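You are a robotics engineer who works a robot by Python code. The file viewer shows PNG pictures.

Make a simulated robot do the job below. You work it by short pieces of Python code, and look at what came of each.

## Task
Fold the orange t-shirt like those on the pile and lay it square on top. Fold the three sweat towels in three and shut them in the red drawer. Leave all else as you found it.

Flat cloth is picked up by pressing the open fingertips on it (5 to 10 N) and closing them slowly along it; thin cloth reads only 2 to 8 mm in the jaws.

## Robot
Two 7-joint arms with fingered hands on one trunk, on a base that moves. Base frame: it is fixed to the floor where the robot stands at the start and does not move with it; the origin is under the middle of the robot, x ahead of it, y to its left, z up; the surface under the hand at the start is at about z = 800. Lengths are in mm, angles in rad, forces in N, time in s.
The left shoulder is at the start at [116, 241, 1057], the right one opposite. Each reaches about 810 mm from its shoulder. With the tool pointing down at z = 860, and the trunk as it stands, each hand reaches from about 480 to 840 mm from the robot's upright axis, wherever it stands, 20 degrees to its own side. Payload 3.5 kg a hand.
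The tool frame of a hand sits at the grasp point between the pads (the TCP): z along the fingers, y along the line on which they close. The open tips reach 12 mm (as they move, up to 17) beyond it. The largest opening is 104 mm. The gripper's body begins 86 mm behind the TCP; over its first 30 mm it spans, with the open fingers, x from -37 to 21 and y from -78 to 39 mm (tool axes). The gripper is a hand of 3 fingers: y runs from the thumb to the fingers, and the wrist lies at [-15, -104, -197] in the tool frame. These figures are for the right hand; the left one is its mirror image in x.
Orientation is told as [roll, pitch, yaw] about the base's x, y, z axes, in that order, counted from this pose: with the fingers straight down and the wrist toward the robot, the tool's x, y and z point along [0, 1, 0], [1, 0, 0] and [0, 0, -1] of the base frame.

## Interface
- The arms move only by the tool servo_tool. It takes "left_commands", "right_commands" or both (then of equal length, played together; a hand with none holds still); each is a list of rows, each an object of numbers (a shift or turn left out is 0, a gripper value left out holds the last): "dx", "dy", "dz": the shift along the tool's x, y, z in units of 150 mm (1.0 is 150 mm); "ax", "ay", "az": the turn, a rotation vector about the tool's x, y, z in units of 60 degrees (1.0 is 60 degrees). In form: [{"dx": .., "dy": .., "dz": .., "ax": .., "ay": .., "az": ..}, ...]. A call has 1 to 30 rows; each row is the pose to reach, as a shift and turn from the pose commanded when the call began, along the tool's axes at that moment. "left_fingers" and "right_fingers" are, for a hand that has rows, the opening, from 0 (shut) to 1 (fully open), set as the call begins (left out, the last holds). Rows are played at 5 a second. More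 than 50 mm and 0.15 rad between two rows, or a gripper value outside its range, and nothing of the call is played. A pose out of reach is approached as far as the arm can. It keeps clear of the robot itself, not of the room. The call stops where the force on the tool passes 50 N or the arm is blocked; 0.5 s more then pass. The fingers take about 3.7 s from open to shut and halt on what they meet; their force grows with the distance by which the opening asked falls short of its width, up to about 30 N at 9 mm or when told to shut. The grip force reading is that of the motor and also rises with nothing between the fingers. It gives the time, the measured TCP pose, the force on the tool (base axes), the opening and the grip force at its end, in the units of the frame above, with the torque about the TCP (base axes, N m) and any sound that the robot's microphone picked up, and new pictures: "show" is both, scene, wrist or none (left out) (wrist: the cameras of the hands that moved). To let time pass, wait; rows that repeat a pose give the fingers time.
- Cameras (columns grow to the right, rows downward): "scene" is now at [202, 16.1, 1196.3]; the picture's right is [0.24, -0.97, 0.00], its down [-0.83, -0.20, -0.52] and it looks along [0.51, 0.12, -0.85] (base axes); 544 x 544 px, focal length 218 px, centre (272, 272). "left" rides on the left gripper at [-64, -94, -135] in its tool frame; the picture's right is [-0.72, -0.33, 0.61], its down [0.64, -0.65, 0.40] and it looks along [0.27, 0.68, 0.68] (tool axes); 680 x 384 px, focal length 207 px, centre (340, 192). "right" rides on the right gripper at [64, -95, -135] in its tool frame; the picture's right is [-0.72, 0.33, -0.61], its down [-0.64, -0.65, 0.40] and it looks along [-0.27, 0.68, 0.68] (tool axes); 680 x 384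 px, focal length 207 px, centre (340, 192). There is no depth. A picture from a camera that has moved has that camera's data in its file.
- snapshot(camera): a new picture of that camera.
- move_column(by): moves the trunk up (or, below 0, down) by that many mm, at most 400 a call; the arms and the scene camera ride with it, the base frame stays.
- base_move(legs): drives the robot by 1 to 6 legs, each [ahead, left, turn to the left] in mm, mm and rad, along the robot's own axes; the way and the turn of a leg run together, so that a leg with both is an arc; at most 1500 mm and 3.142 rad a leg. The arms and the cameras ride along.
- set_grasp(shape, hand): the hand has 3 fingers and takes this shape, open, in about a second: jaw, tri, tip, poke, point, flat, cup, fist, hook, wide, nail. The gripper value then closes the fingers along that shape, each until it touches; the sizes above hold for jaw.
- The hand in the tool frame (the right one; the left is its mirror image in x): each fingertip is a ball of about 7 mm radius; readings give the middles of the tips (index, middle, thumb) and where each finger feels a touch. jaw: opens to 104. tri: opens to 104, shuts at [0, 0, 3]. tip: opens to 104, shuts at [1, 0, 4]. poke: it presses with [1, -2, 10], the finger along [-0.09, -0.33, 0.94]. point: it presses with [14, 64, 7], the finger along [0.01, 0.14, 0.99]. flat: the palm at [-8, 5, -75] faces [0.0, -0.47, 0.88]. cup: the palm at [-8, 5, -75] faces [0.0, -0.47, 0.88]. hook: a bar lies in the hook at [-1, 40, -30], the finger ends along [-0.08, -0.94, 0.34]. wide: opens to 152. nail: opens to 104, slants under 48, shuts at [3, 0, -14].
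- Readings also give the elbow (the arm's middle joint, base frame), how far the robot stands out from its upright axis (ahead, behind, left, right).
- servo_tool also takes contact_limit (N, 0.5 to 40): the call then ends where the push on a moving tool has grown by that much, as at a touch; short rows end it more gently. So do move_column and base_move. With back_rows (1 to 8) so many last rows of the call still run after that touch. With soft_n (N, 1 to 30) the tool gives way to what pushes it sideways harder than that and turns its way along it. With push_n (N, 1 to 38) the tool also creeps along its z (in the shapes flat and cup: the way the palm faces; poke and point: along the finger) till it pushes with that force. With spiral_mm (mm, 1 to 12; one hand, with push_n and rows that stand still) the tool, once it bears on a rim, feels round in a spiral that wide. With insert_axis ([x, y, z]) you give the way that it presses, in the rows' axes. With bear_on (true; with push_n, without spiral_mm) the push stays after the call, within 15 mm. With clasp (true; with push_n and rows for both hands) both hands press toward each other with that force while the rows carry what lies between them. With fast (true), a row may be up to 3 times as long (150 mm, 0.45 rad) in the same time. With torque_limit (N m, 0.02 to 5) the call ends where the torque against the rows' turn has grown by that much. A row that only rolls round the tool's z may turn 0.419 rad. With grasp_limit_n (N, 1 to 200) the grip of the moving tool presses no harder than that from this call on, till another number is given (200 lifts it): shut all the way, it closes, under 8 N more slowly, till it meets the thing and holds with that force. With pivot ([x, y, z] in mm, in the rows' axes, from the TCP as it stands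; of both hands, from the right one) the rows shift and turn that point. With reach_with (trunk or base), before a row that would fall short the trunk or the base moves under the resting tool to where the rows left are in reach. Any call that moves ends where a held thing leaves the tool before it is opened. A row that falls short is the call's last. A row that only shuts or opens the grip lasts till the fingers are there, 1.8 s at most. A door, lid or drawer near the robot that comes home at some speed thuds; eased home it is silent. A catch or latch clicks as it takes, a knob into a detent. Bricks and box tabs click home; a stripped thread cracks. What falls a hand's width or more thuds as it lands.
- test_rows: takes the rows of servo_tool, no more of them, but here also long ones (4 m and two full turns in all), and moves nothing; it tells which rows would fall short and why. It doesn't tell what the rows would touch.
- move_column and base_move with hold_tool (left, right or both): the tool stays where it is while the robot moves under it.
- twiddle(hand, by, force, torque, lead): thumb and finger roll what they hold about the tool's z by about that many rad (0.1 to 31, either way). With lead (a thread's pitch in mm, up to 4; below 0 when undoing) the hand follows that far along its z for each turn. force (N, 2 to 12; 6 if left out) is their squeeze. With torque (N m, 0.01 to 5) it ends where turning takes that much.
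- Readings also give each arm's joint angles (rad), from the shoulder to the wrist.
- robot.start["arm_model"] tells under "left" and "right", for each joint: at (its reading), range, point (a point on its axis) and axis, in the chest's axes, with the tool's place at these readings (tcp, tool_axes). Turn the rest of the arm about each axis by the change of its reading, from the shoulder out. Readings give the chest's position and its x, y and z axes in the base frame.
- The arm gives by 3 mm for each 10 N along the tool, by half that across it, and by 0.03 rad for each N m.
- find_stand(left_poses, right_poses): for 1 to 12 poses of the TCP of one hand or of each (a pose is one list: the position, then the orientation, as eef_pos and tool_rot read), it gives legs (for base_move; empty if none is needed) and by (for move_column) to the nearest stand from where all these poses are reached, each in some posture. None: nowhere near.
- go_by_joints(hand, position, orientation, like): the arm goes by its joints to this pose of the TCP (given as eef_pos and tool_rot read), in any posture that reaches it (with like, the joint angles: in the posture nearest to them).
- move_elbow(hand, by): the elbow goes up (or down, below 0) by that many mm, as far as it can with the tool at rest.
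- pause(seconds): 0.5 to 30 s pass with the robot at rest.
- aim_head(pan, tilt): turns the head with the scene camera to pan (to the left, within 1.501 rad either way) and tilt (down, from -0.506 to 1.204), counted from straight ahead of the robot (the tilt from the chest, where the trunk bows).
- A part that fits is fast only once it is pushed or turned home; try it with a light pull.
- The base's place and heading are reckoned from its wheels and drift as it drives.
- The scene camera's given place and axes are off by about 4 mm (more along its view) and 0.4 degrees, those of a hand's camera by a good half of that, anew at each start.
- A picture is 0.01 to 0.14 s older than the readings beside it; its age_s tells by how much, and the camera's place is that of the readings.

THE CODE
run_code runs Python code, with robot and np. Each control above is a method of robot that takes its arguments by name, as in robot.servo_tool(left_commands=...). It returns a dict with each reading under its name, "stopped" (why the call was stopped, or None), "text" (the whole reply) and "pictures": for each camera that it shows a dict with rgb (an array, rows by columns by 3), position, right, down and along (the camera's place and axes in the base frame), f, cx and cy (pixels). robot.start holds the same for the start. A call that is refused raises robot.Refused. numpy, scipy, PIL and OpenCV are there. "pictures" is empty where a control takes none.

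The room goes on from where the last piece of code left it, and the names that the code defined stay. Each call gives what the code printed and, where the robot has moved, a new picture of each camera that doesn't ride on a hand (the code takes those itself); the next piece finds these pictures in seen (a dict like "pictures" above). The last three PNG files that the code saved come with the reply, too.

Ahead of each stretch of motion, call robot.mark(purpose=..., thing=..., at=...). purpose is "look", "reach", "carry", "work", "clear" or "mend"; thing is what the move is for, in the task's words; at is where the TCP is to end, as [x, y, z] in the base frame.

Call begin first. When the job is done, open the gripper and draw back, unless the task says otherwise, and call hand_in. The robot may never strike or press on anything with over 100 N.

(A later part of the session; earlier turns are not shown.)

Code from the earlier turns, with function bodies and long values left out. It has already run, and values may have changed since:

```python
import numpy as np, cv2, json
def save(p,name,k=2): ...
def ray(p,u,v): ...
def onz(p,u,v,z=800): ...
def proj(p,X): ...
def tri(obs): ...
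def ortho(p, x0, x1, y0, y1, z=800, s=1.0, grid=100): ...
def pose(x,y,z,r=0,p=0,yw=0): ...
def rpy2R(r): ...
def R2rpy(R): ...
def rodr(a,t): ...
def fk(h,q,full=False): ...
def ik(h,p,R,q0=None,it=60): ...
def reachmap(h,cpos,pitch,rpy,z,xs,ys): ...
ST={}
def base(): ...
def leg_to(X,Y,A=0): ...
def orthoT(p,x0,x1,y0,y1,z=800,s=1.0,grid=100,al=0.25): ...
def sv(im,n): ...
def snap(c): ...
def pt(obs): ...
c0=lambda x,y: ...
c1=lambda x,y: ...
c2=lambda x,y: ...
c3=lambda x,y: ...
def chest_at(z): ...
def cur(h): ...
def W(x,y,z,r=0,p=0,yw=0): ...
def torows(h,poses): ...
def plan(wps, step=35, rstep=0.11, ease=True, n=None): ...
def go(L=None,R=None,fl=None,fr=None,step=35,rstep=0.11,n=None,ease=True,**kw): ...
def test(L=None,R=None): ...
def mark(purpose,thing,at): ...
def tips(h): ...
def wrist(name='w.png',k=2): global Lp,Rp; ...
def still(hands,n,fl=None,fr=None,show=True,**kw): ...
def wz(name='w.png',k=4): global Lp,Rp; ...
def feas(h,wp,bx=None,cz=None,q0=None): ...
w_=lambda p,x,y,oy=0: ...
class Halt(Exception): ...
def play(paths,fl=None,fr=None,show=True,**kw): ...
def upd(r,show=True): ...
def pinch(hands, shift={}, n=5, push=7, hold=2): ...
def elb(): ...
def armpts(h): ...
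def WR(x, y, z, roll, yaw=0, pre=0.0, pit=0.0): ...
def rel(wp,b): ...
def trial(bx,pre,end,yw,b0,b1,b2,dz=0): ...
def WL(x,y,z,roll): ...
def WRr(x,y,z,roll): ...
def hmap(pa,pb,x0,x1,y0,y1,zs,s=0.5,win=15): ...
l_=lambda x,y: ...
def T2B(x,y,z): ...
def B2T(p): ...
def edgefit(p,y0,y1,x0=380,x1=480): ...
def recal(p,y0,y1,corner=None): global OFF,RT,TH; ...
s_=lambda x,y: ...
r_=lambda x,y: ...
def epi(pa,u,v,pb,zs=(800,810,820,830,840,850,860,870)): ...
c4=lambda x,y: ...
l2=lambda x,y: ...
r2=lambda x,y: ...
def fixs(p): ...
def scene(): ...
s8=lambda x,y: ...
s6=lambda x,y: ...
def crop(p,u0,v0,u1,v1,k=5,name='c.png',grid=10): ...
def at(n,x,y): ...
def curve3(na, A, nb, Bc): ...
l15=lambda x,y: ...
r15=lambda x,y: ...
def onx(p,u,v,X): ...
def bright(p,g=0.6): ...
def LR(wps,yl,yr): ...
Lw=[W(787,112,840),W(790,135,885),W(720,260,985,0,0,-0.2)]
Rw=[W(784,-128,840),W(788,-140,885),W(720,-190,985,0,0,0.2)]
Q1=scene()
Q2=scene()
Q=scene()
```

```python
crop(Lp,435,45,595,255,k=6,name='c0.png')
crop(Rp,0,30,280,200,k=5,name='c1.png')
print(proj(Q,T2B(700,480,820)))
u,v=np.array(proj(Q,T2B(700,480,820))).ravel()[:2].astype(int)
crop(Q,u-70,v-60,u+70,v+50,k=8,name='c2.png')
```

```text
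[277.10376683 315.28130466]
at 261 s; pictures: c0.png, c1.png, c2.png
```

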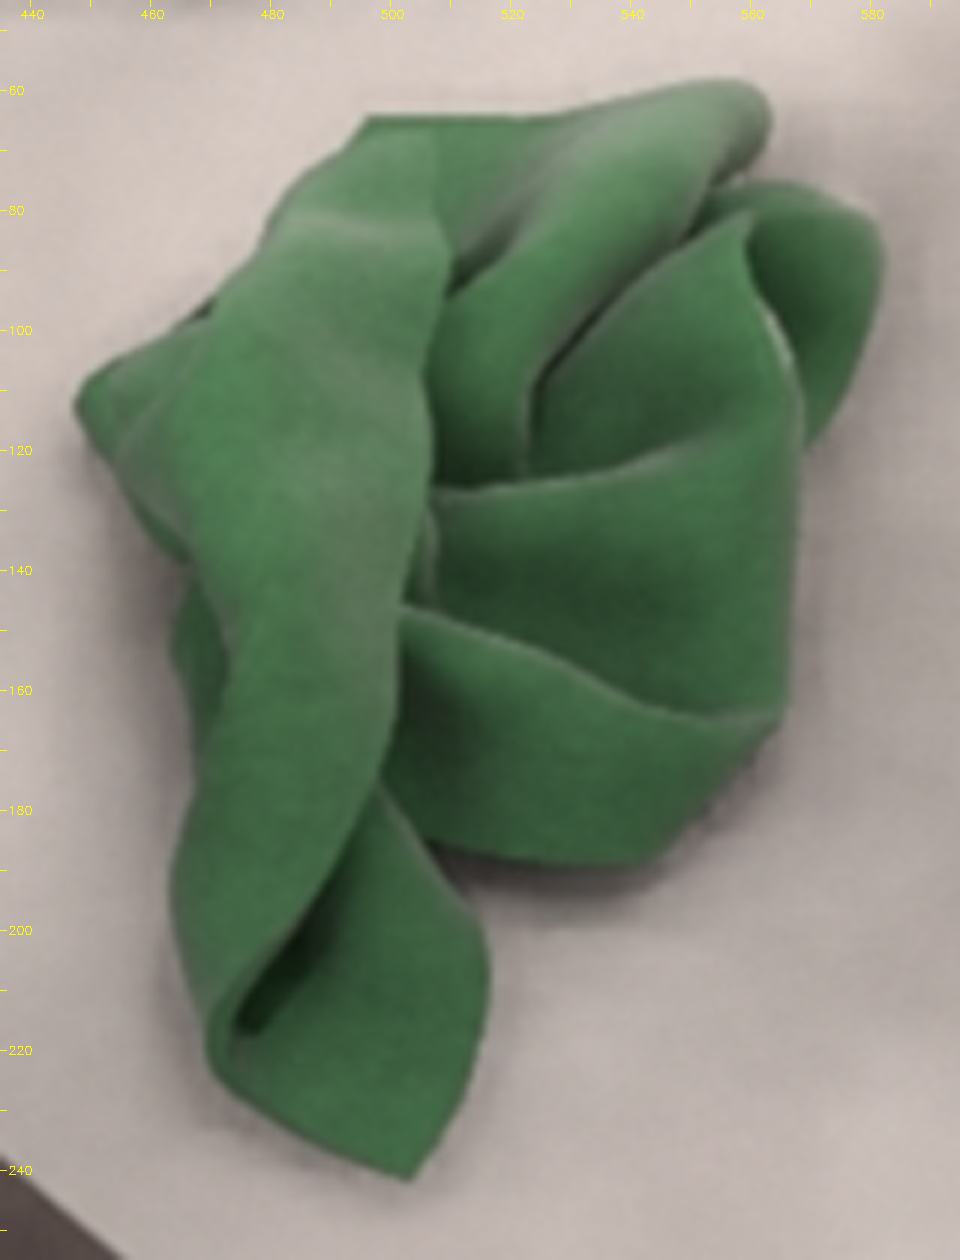

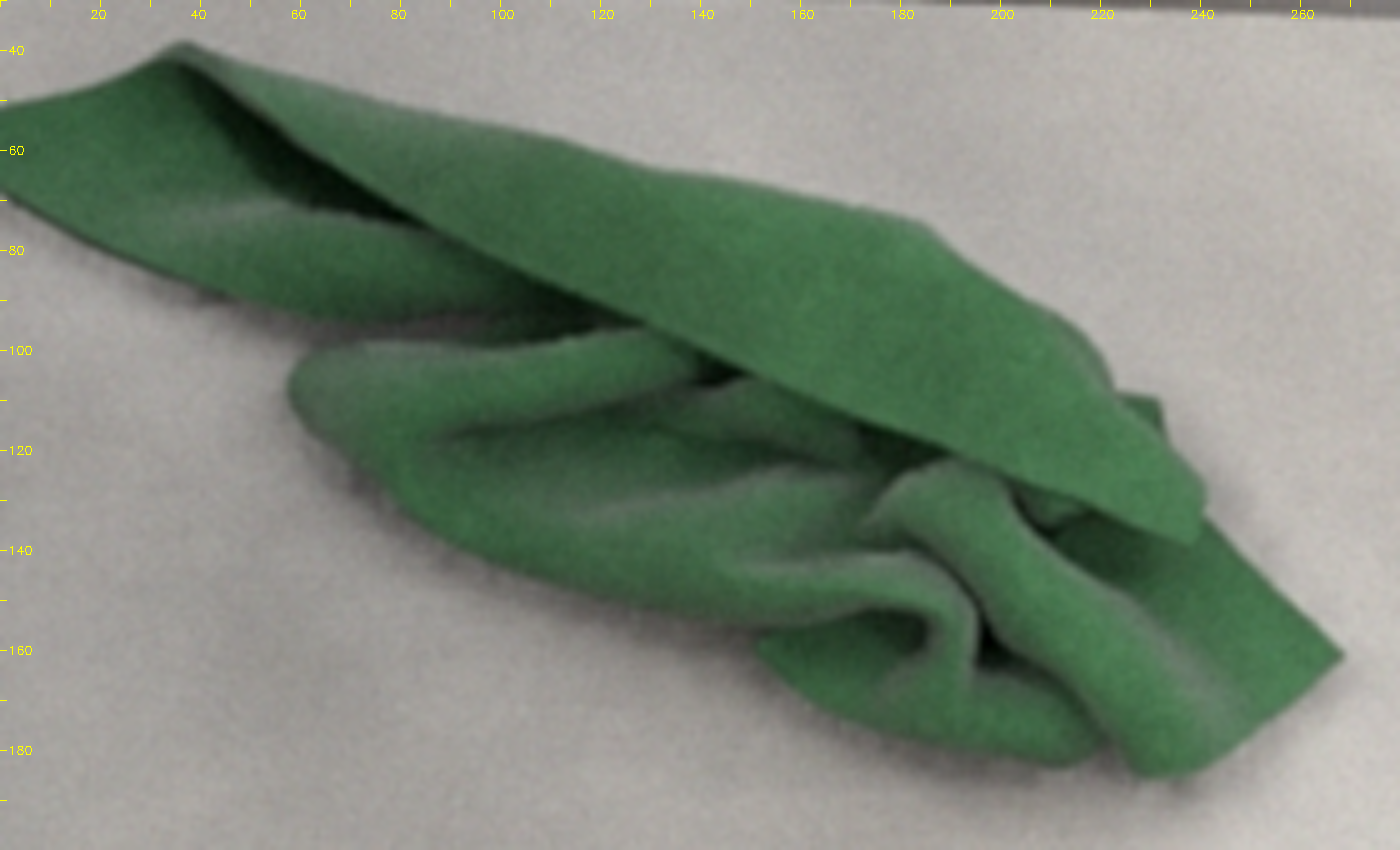

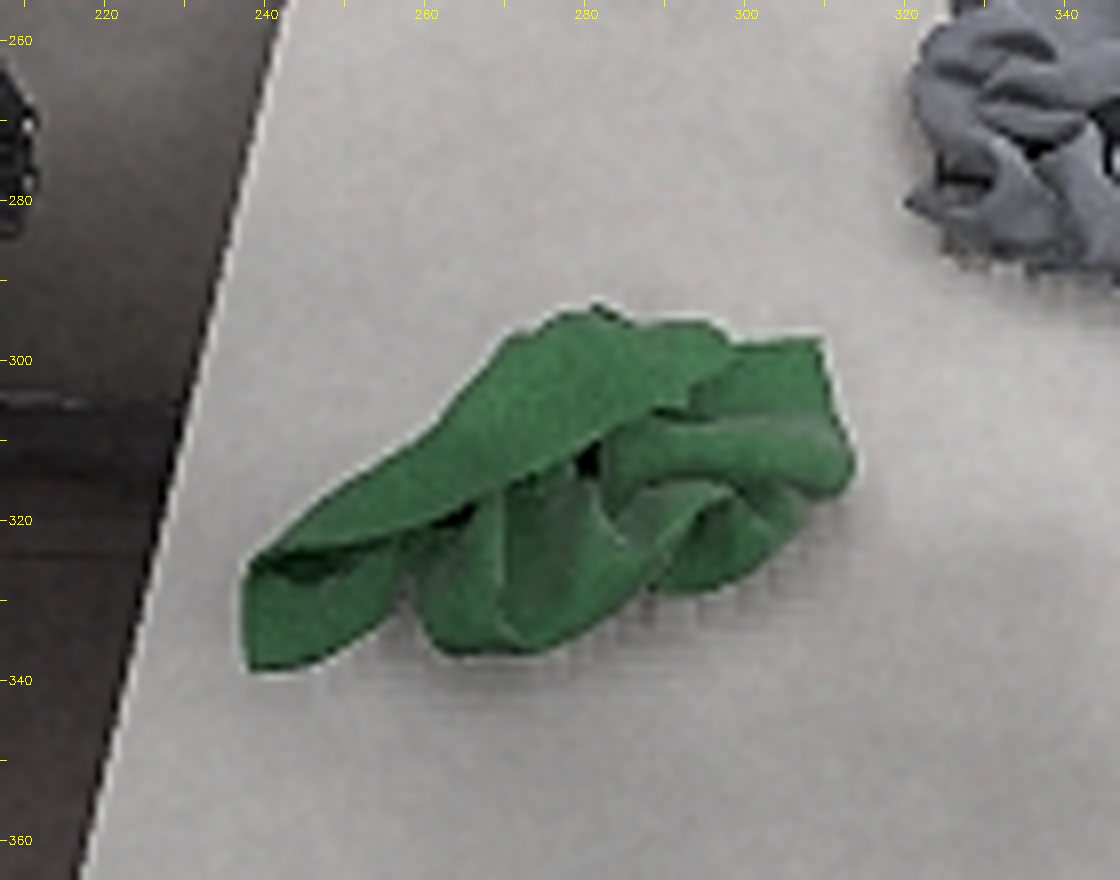

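```python
print('B',pt([at('c0',432,130),at('c1',1195,542)]),pt([at('c0',432,130),at('c1',1195,542),at('c2',732,345)]),pt([at('c1',1195,542),at('c2',732,345)]),pt([at('c1',1195,542),at('c2',732,368)]))
print('A',pt([at('c0',410,1180),at('c2',250,669)]))
print('fold',pt([at('c0',215,1050),at('c1',185,45)]),pt([at('c0',215,1050),at('c1',185,45),at('c2',247,570)]))
print('C',pt([at('c0',367,117),at('c1',1343,656),at('c2',820,339)]))
print('D',pt([at('c0',76,405),at('c1',1158,400),at('c2',598,306)]))
eL=[(225,1010),(290,925),(350,830),(385,760),(398,620),(430,480),(422,370),(450,260),(435,200),(432,130)]
eR=[(185,55),(300,145),(440,235),(640,325),(860,420),(1000,475),(1100,510),(1160,538),(1195,542)]
c=curve3('c0',eL,'c1',eR);print(c)
P=np.array([x for x,e in c]);print(np.linalg.norm(np.diff(P,axis=0),axis=1).sum())
eS=[(255,562),(330,545),(400,533),(470,505),(570,455),(640,415),(690,408),(695,385),(732,368),(732,345)]
c=curve3('c1',eR,'c2',eS);print(c)
# far edge of the flap
fL=[(432,130),(380,132),(340,150),(290,195),(260,250),(215,300)]
fR=[(1195,542),(1205,490),(1160,435),(1115,390),(1080,330),(1000,280),(920,222)]
print(curve3('c0',fL,'c1',fR))
```

```text
B (array([744.8, 402.3, 851.2]), [array([-1. , -0.7]), array([-0.9,  0.7])]) (array([746. , 404.8, 853.3]), [array([-3.3, -0.5]), array([-1.1, -1.8]), array([1.1, 1.3])]) (array([755.4, 406.9, 844.4]), [array([ 1.3, -1.5]), array([0.2, 0.9])]) (array([753.5, 407.3, 838.6]), [array([-0.9,  0.9]), array([-0. , -0.5])])
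A (array([609.4, 600. , 811.4]), [array([-0.2, -1.2]), array([-0.3,  0.3])])
fold (array([649.9, 602.6, 822.6]), [array([-2. , -1.5]), array([-3.4,  0.7])]) (array([649.7, 603.9, 821.8]), [array([-2.5, -0.5]), array([-4.4,  0.3]), array([ 0.6, -0.2])])
C (array([792.4, 362.4, 810. ]), [array([-0.5, -0.4]), array([ 0.2, -0.3]), array([0. , 0.4])])
D (array([800.2, 467.7, 816.1]), [array([-0.9, -1.6]), array([0.2, 0.4]), array([-0.4,  0.7])])
[([650.0, 595.0, 828.0], 0.4), ([649.0, 575.0, 836.0], 0.1), ([653.0, 553.0, 838.0], 0.0), ([656.0, 538.0, 840.0], 0.2), ([675.0, 510.0, 839.0], 0.3), ([687.0, 482.0, 846.0], 0.0), ([706.0, 458.0, 845.0], 0.2), ([715.0, 436.0, 852.0], 0.2), ([729.0, 422.0, 852.0], 0.1), ([742.0, 405.0, 853.0], 0.0)]
221.17975677763678
[([642.0, 570.0, 852.0], 0.1), ([643.0, 541.0, 860.0], 0.9), ([662.0, 544.0, 832.0], 1.5), ([682.0, 517.0, 826.0], 0.1), ([707.0, 478.0, 828.0], 0.1), ([726.0, 451.0, 831.0], 0.0), ([734.0, 424.0, 845.0], 0.0), ([747.0, 413.0, 838.0], 0.0), ([754.0, 407.0, 841.0], 0.1)]
[([745.0, 402.0, 851.0], 2.4), ([710.0, 458.0, 910.0], 0.1), ([721.0, 454.0, 901.0], 0.0), ([730.0, 457.0, 891.0], 0.0), ([774.0, 422.0, 828.0], 0.1), ([785.0, 429.0, 814.0], 0.0)]
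at 261 s; pictures: none, as the robot has not moved
```

```python
Rw=[W(680,330,930,0,-0.35,0.5),W(712,385,882,0,-0.6,0.7)]
print(feas('right',Rw+[W(748,416,842,0,-0.6,0.7),W(720,430,1000,0,-0.3,0.4),W(700,430,1150,0,-0.3,0.2)]))
test(None,Rw)
mark('reach','green sweat towel',(748,416,842))
go(None,Rw,fr=0.36)
print(elb(),tips('right'))
wrist('w.png',2)
```

```text
ok(1.77) ok(1.37) ok(0.96) ok(1.65) ok(1.82)
every row is in reach
right fingertips at the last pose, as now bent (base frame): [[817.0, 100.0, 897.0], [823.0, 84.0, 897.0], [770.0, 79.0, 862.0]]
t 264.4 | l [657.2 694.7 984.7] [-0.   0.  -0.2] F[0.5, -0.1, 0.4] gap 47.4 gf 0 | r [712.9 385.6 882.1] [-0.01 -0.6   0.7 ] F[-2.1, 2.7, 1.4] gap 36.1 gf 0 {'stops so far': 1}
left elbow [ 373.  939. 1203.] [1.288, 0.922, -1.401, 1.88, 0.846, -1.066, 0.881]
right elbow [ 359.   88. 1075.] [0.768, 0.593, -1.155, 1.388, 0.454, -0.077, 0.45]
None [[728.14367521 405.68758594 893.91378297]
 [738.66428542 392.71320717 893.45307003]
 [696.81805811 371.79976941 863.78387084]]
at 264 s; pictures: scene, w.png
```

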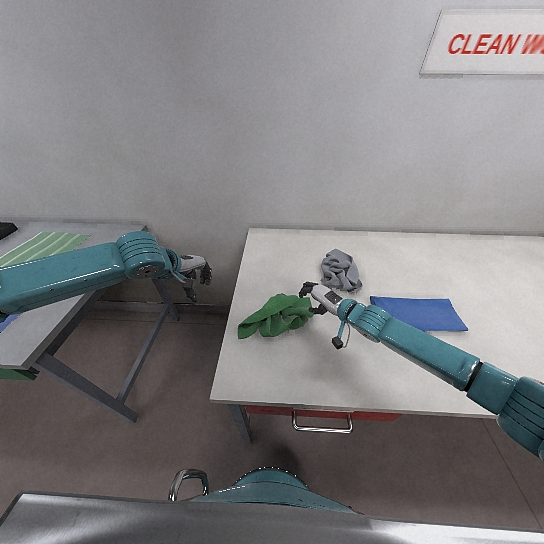

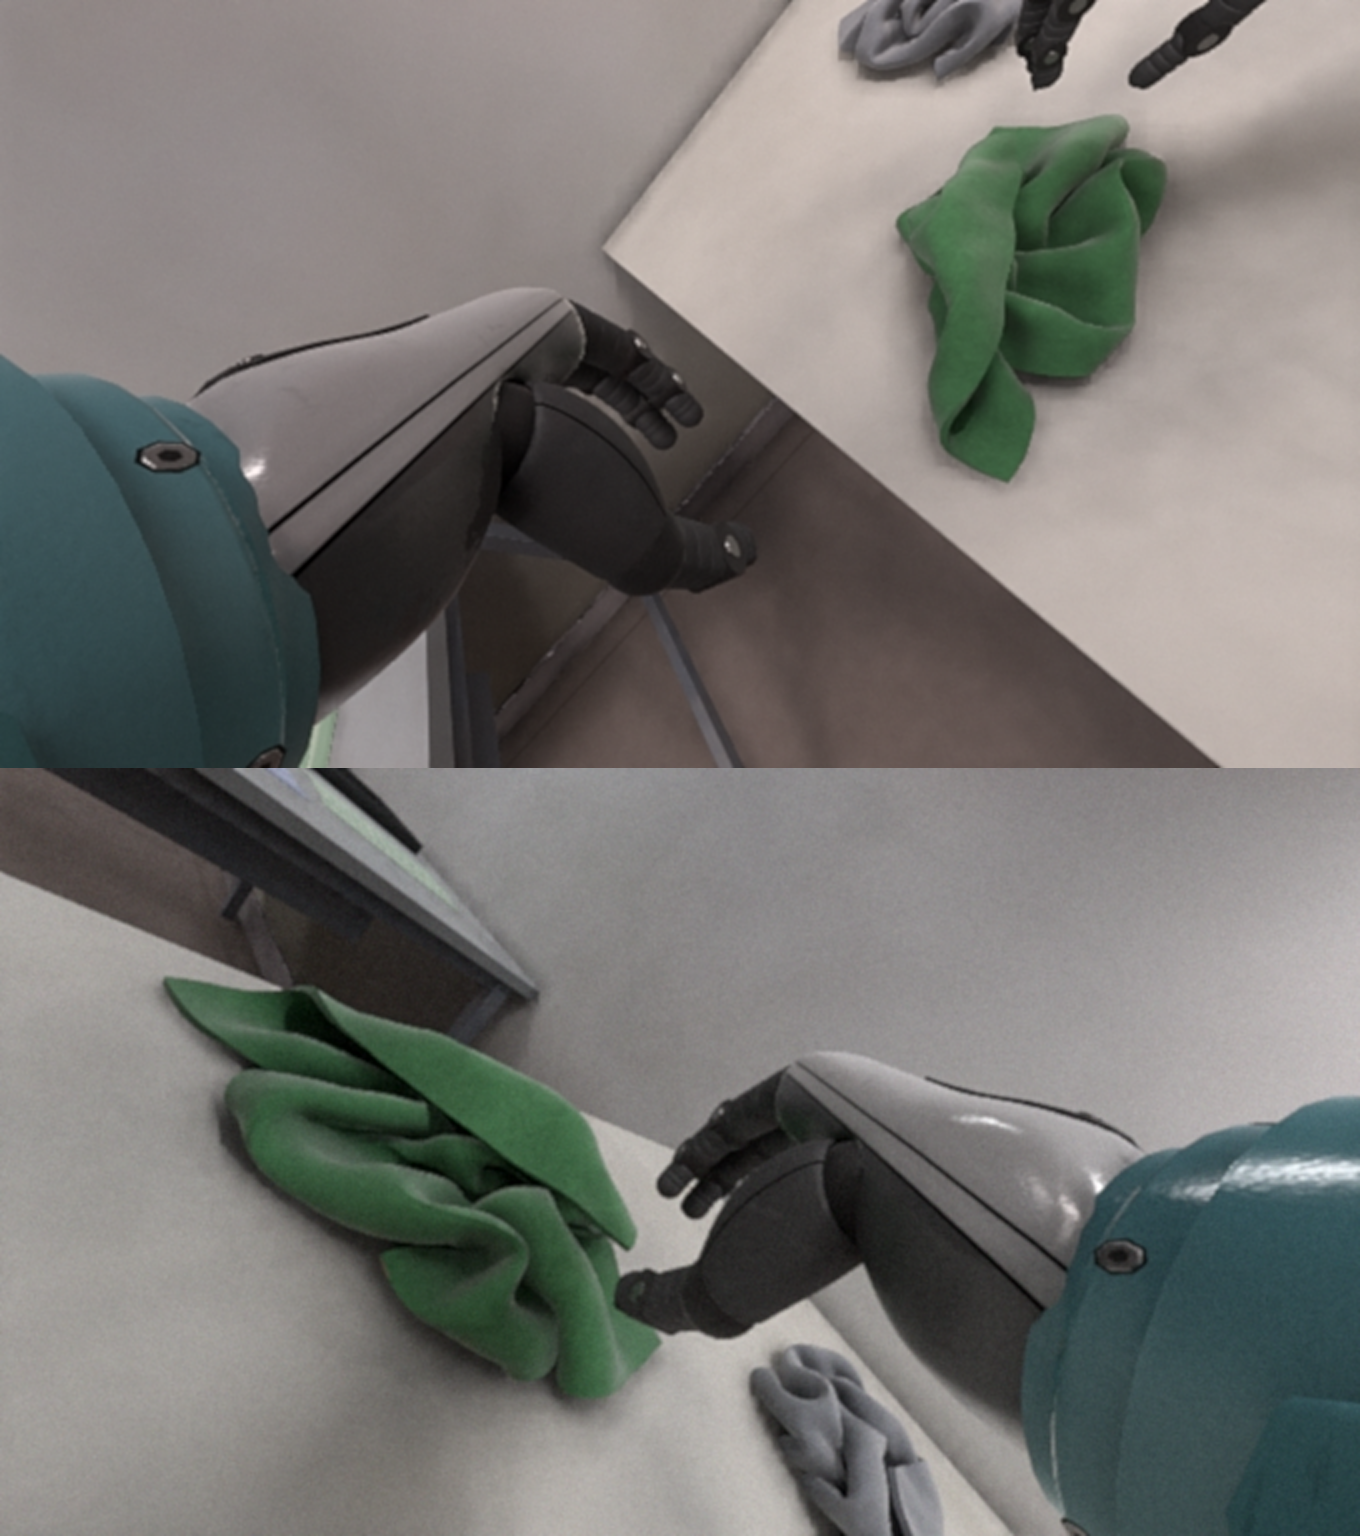

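```python
crop(Rp,200,130,350,320,k=6,name='c3.png')
print('B',pt([r2(633,1249),at('c1',1195,542)]),pt([r2(633,1249),at('c1',1195,542),at('c0',432,130)]))
print('A',pt([r2(164,978),at('c0',410,1180)]))
print('C',pt([r2(661,1340),at('c0',367,117),at('c1',1343,656)]))
print('ridge top',pt([r2(530,1188),at('c1',960,462)]), 'ridge end',pt([r2(590,1390),at('c1',1165,765)]))
```

```text
B (array([748.7, 403. , 848.7]), [array([-0.3, -0.6]), array([0.4, 0.4])]) (array([745.2, 401.8, 850.4]), [array([-0.2, -0.7]), array([-0.6,  1.2]), array([-1. , -0.6])])
A (array([611.4, 599.5, 802.7]), [array([-2.5, -0.7]), array([-1. , -0.9])])
C (array([791.6, 362.8, 809.6]), [array([0.4, 0.5]), array([-0.1, -0. ]), array([-0.4, -0.2])])
ridge top (array([716.5, 454.1, 836.3]), [array([-0.2, -0.3]), array([0.3, 0.2])]) ridge end (array([710.9, 358.8, 814.2]), [array([-0.2, -0.9]), array([0.3, 0.4])])
at 264 s; pictures: c3.png
```

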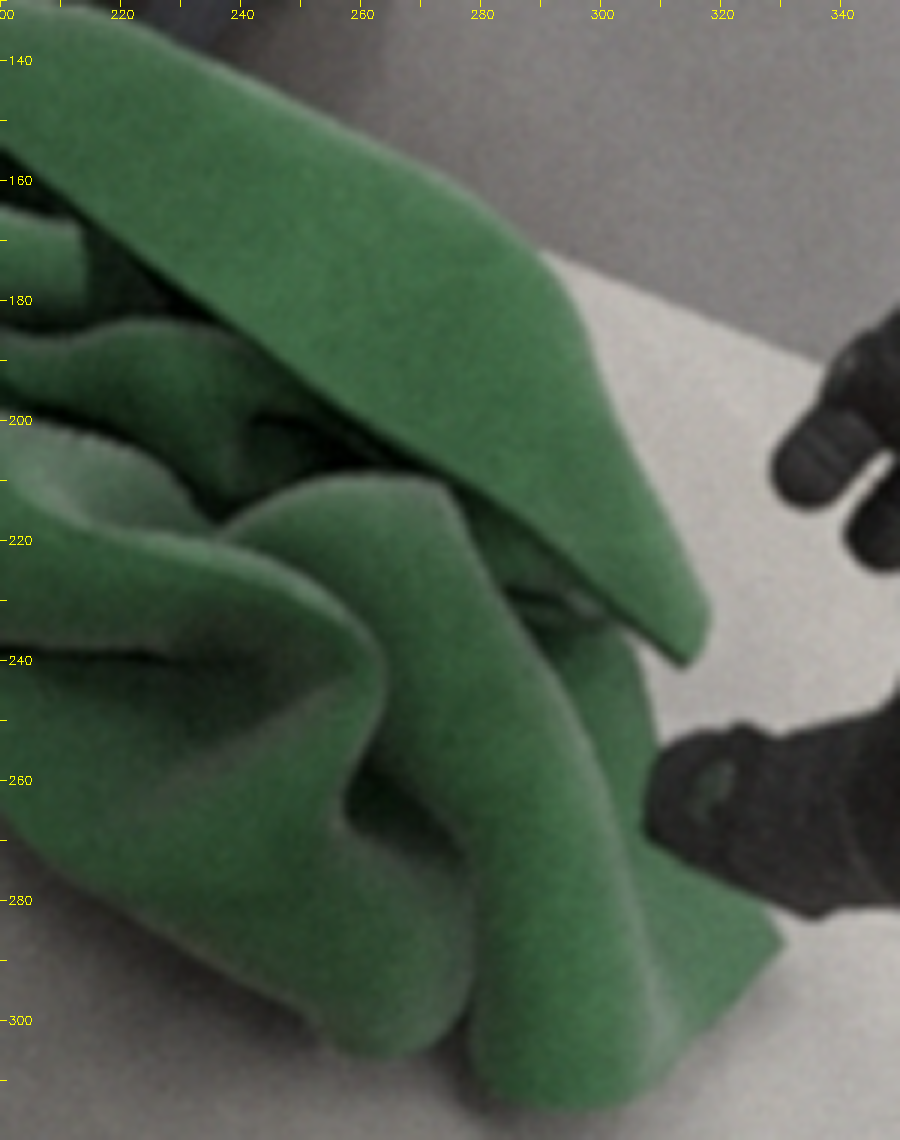

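```python
go(None,[W(735,389,865,0,-0.6,0.7),W(752,405,851,0,-0.6,0.7),W(752,427,848,0,-0.6,0.7)],step=18)
wz('w.png')
print(tips('right'))
```

```text
t 266.2 | l [657.2 694.7 984.7] [-0.   0.  -0.2] F[0.3, 0.0, 0.5] gap 47.4 gf 0 | r [752.2 427.4 848.5] [ 0.  -0.6  0.7] F[-2.0, 2.3, 0.9] gap 36.1 gf 0 {'stops so far': 1}
[[767.26661695 447.57256759 860.47361474]
 [777.92297446 434.71392392 859.9014893 ]
 [736.28485131 413.60692593 830.07698032]]
at 266 s; pictures: scene, w.png
```

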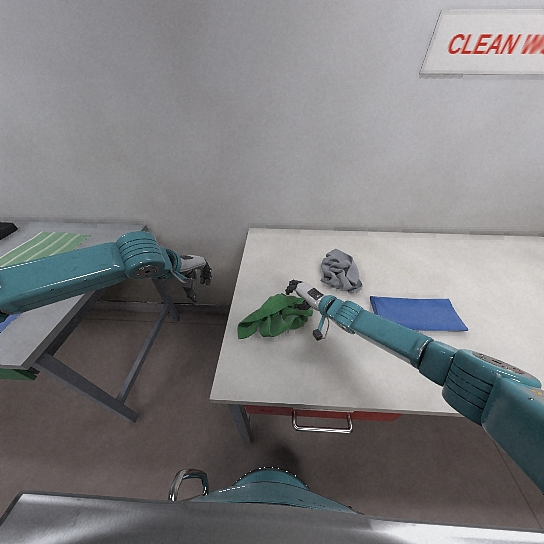

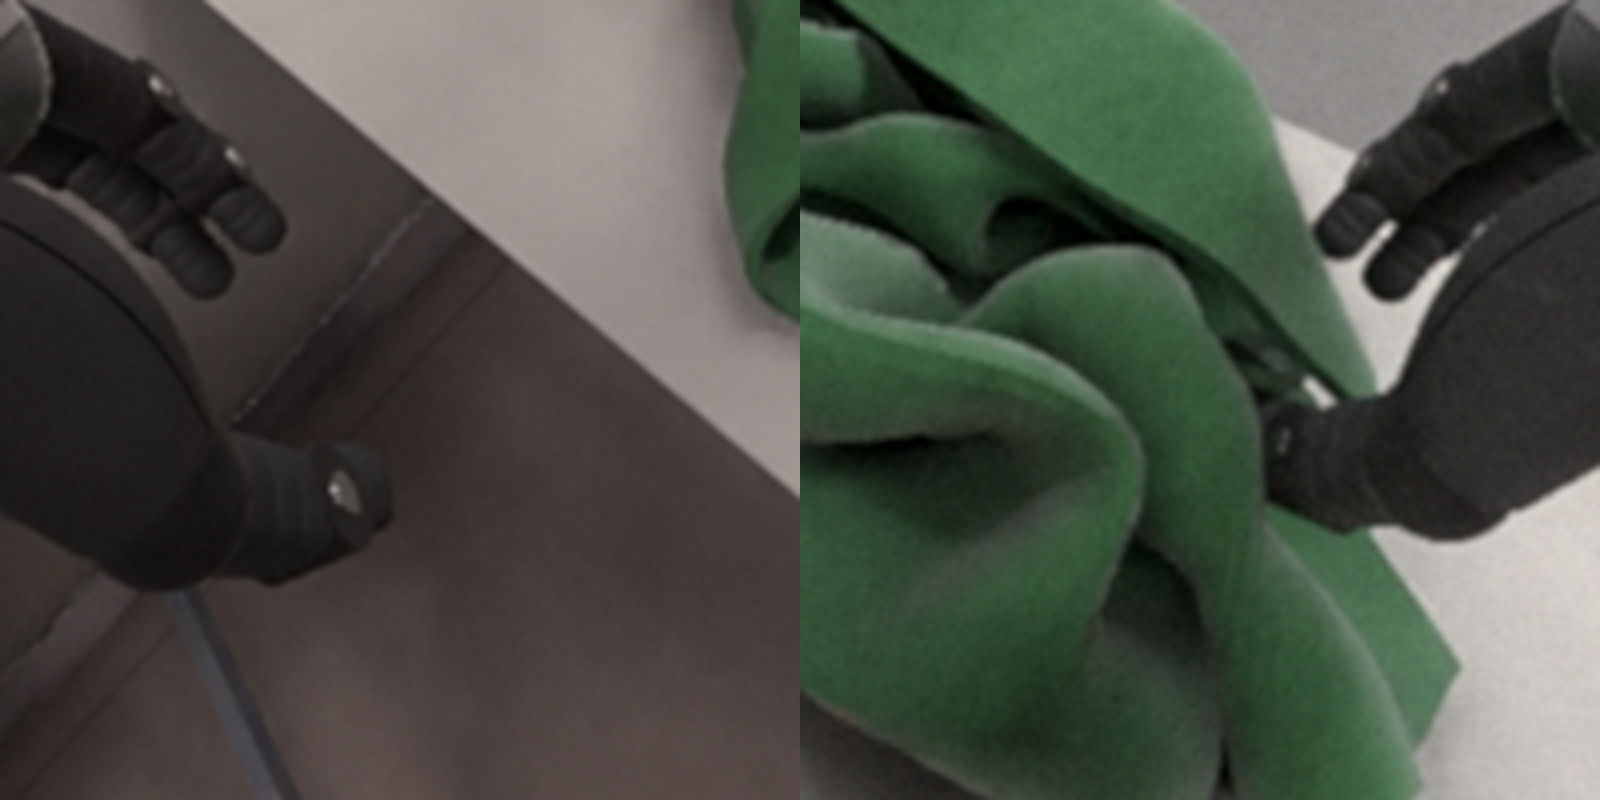

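```python
still(['right'],7,fr=0)
if ST['right_grip force']>20 if 'right_grip force' in ST else True:
    pass
print([k for k in ST.keys()])
wz('w.png')
```

```text
t 269.4 | l [657.2 694.7 984.7] [-0.   0.  -0.2] F[0.4, 0.2, 0.1] gap 47.4 gf 0 | r [752.2 427.2 848.6] [ 0.  -0.6  0.7] F[-2.0, 2.4, 1.3] gap 0.0 gf 29 {'stops so far': 1}
['stopped', 'time_s', 'left_eef_pos', 'left_tool_rot', 'left_ft_force', 'left_wrist_torque', 'left_finger_gap', 'left_finger_force', 'left_shape', 'left_fingertips', 'left_joint angles', 'left_elbow', 'right_eef_pos', 'right_tool_rot', 'right_ft_force', 'right_wrist_torque', 'right_finger_gap', 'right_finger_force', 'right_shape', 'right_fingertips', 'right_joint angles', 'right_elbow', 'trunk travel left (down, up)', 'robot x, y, heading', 'stands out', 'chest position', 'chest axes', 'head pan, tilt', 'arm_model', "left joints allow a turn about the tool's z of", "right joints allow a turn about the tool's z of", 'left_mean force', 'right_mean force', 'left hand out of reach, approached as far as the arm can', 'right hand out of reach, approached as far as the arm can', 'right_touch', 'stopped in row 3 (right hand)', 'the right forearm leant on something, up to 26 N', 'stops so far', 'stopped in row 12 (right hand)', 'the right forearm leant on something, up to 5 N']
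at 269 s; pictures: scene, w.png
```

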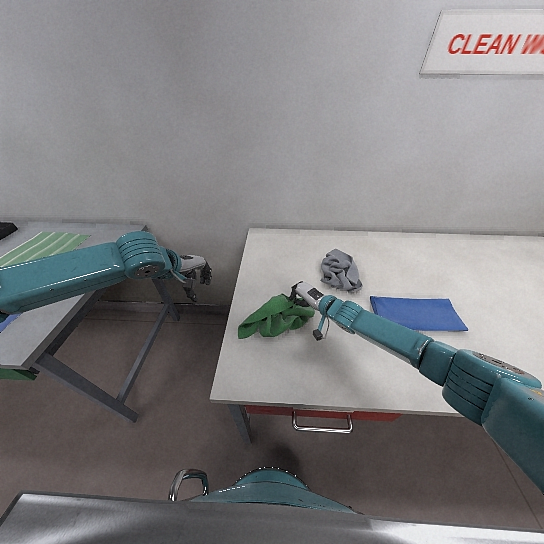

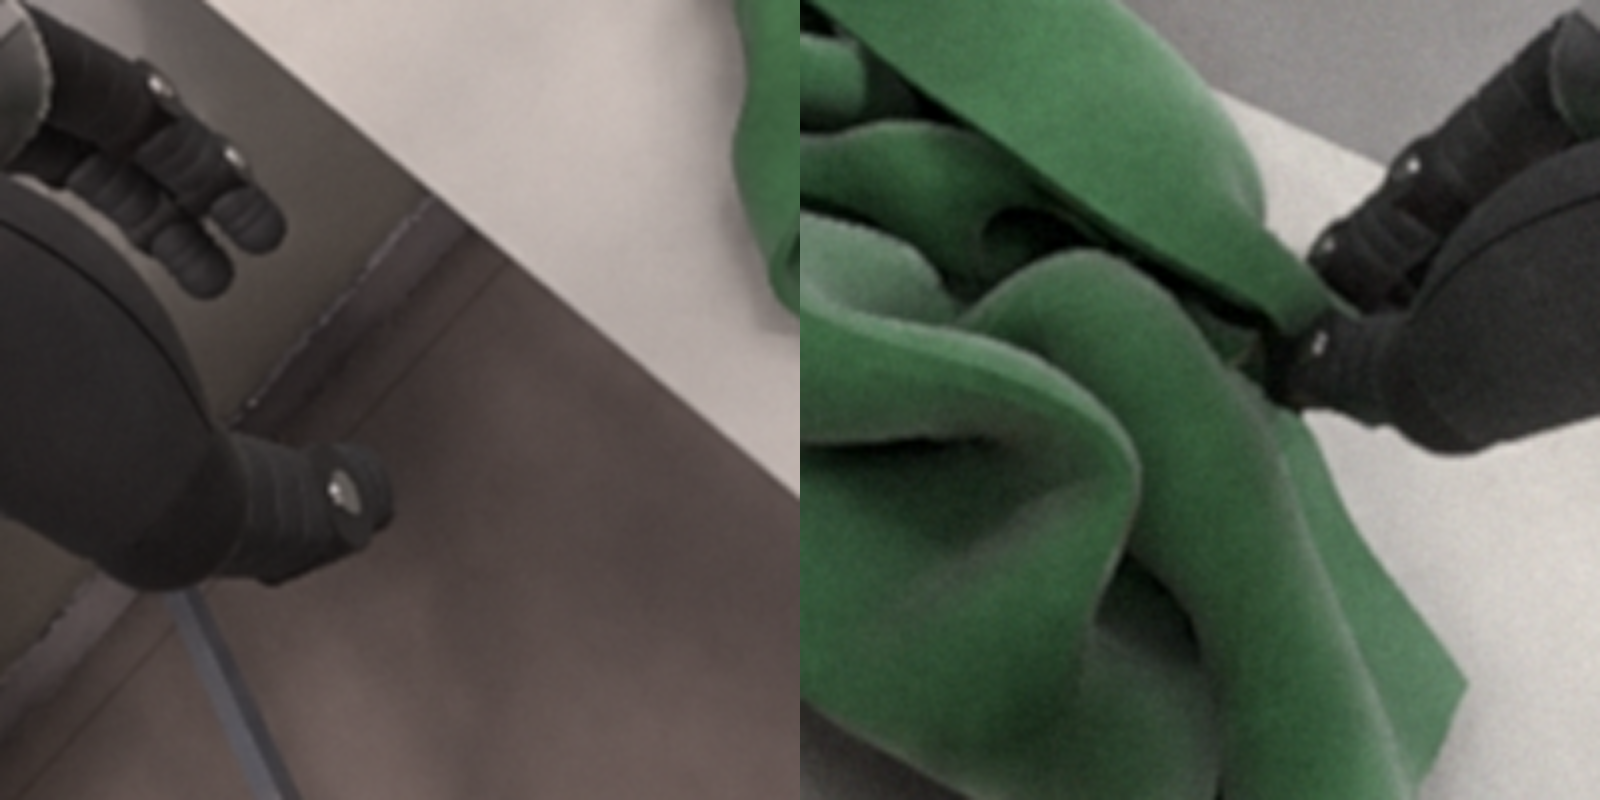

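```python
Rw=[W(740,432,910,0,-0.55,0.65),W(700,440,1010,0,-0.4,0.45),W(665,440,1085,0,-0.3,0.3)]
test(None,Rw)
mark('work','green sweat towel',(665,440,1085))
go(None,Rw,step=28)
robot.pause(seconds=0.5) if False else None
Q=scene();wrist('w.png',2)
u,v=np.array(proj(Q,T2B(680,470,930))).ravel()[:2].astype(int)
crop(Q,u-80,v-80,u+80,v+70,k=6,name='c2.png')
```

```text
every row is in reach
right fingertips at the last pose, as now bent (base frame): [[774.0, 161.0, 1082.0], [771.0, 145.0, 1082.0], [762.0, 156.0, 1079.0]]
t 272.2 | l [657.2 694.7 984.7] [-0.   0.  -0.2] F[0.4, -0.2, 0.1] gap 47.4 gf 0 | r [ 664.5  440.6 1084.8] [ 0.   -0.3   0.29] F[-0.9, 1.1, -0.1] gap 0.0 gf 30 {'stops so far': 1}
at 273 s; pictures: scene, w.png, c2.png
```

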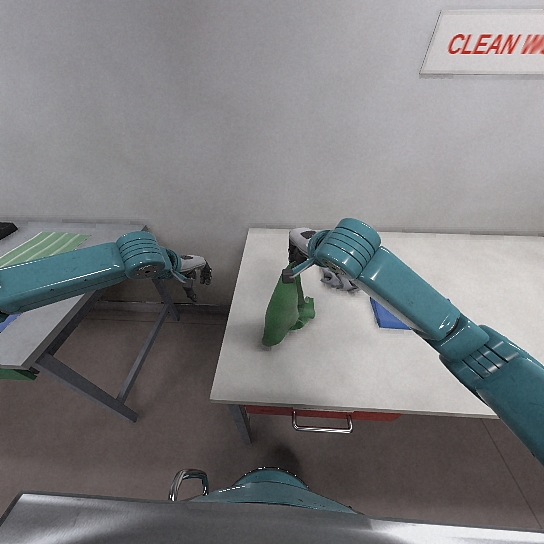

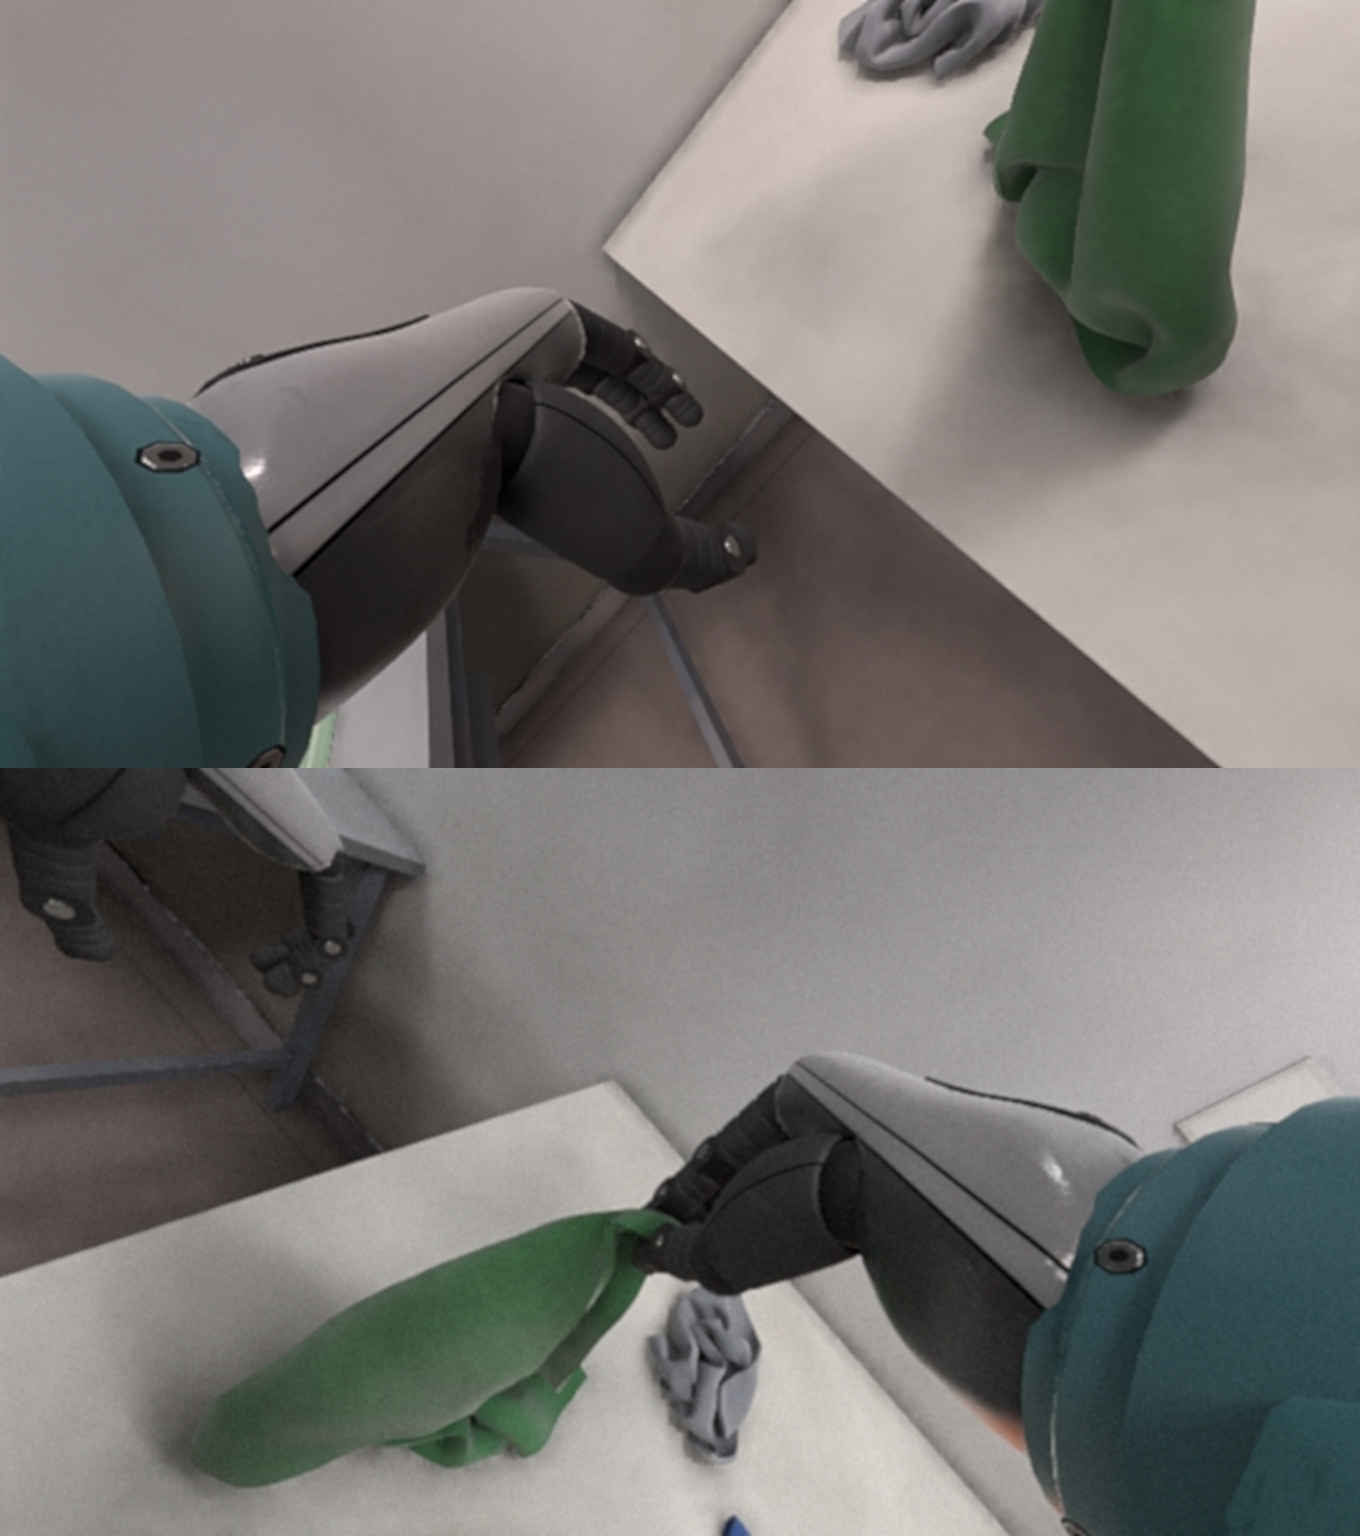

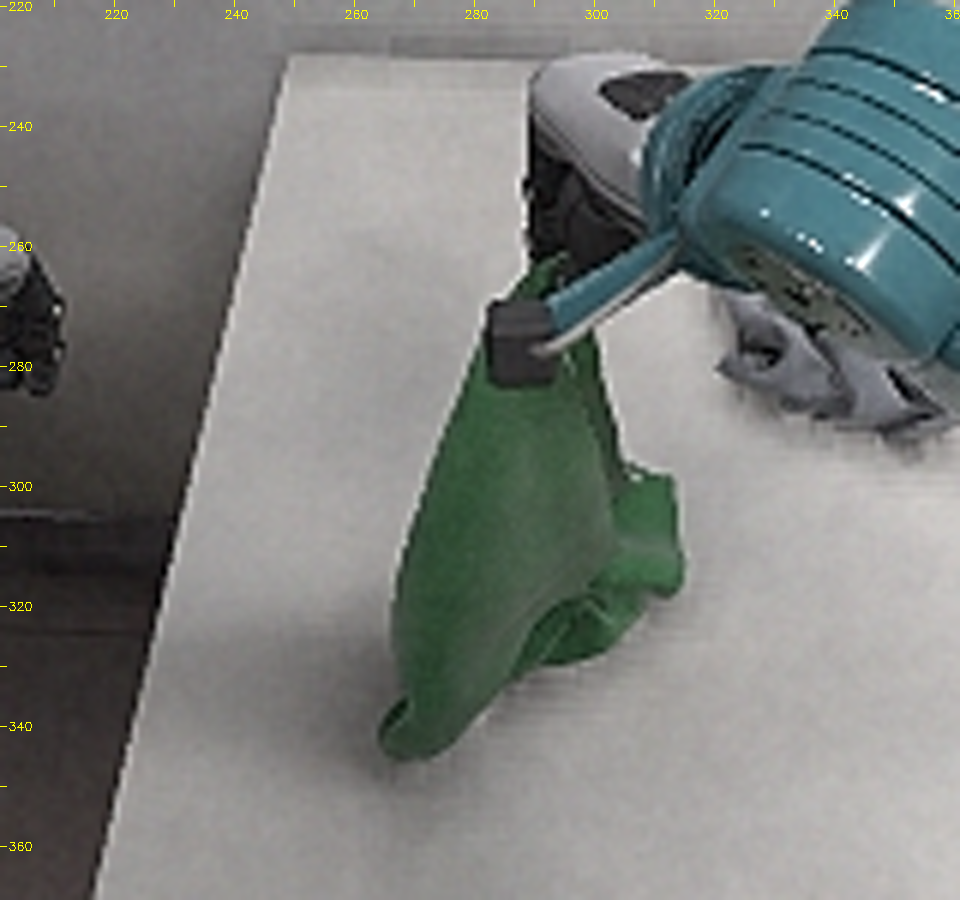

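```python
def gam(p,g=0.7):
    q=dict(p);q['rgb']=(255*(p['rgb']/255.)**g).astype(np.uint8);return q
def avg(c,n=4):
    ps=[scene() if c=='scene' else snap(c) for i in range(n)];q=dict(ps[0]);q['rgb']=np.mean([p['rgb'] for p in ps],0).astype(np.uint8);return q
def enh(p,u0,v0,u1,v1):
    q=dict(p);im=p['rgb'].astype(float);g=im[v0:v1,u0:u1,1];lo,hi=np.percentile(g,0.5),np.percentile(g,60)
    q['rgb']=np.clip((im-lo*0.7)/(hi*1.15-lo*0.7)*255,0,255).astype(np.uint8);return q
Ra=avg('right');La=avg('left');Qa=avg('scene')
crop(enh(Ra,90,205,350,365),90,205,350,365,k=5,name='c1.png')
crop(enh(La,480,0,640,205),480,0,640,205,k=5,name='c0.png')
crop(enh(Qa,255,255,325,355),255,255,325,355,k=10,name='c2.png')
```

```text
at 276 s; pictures: c1.png, c0.png, c2.png
```

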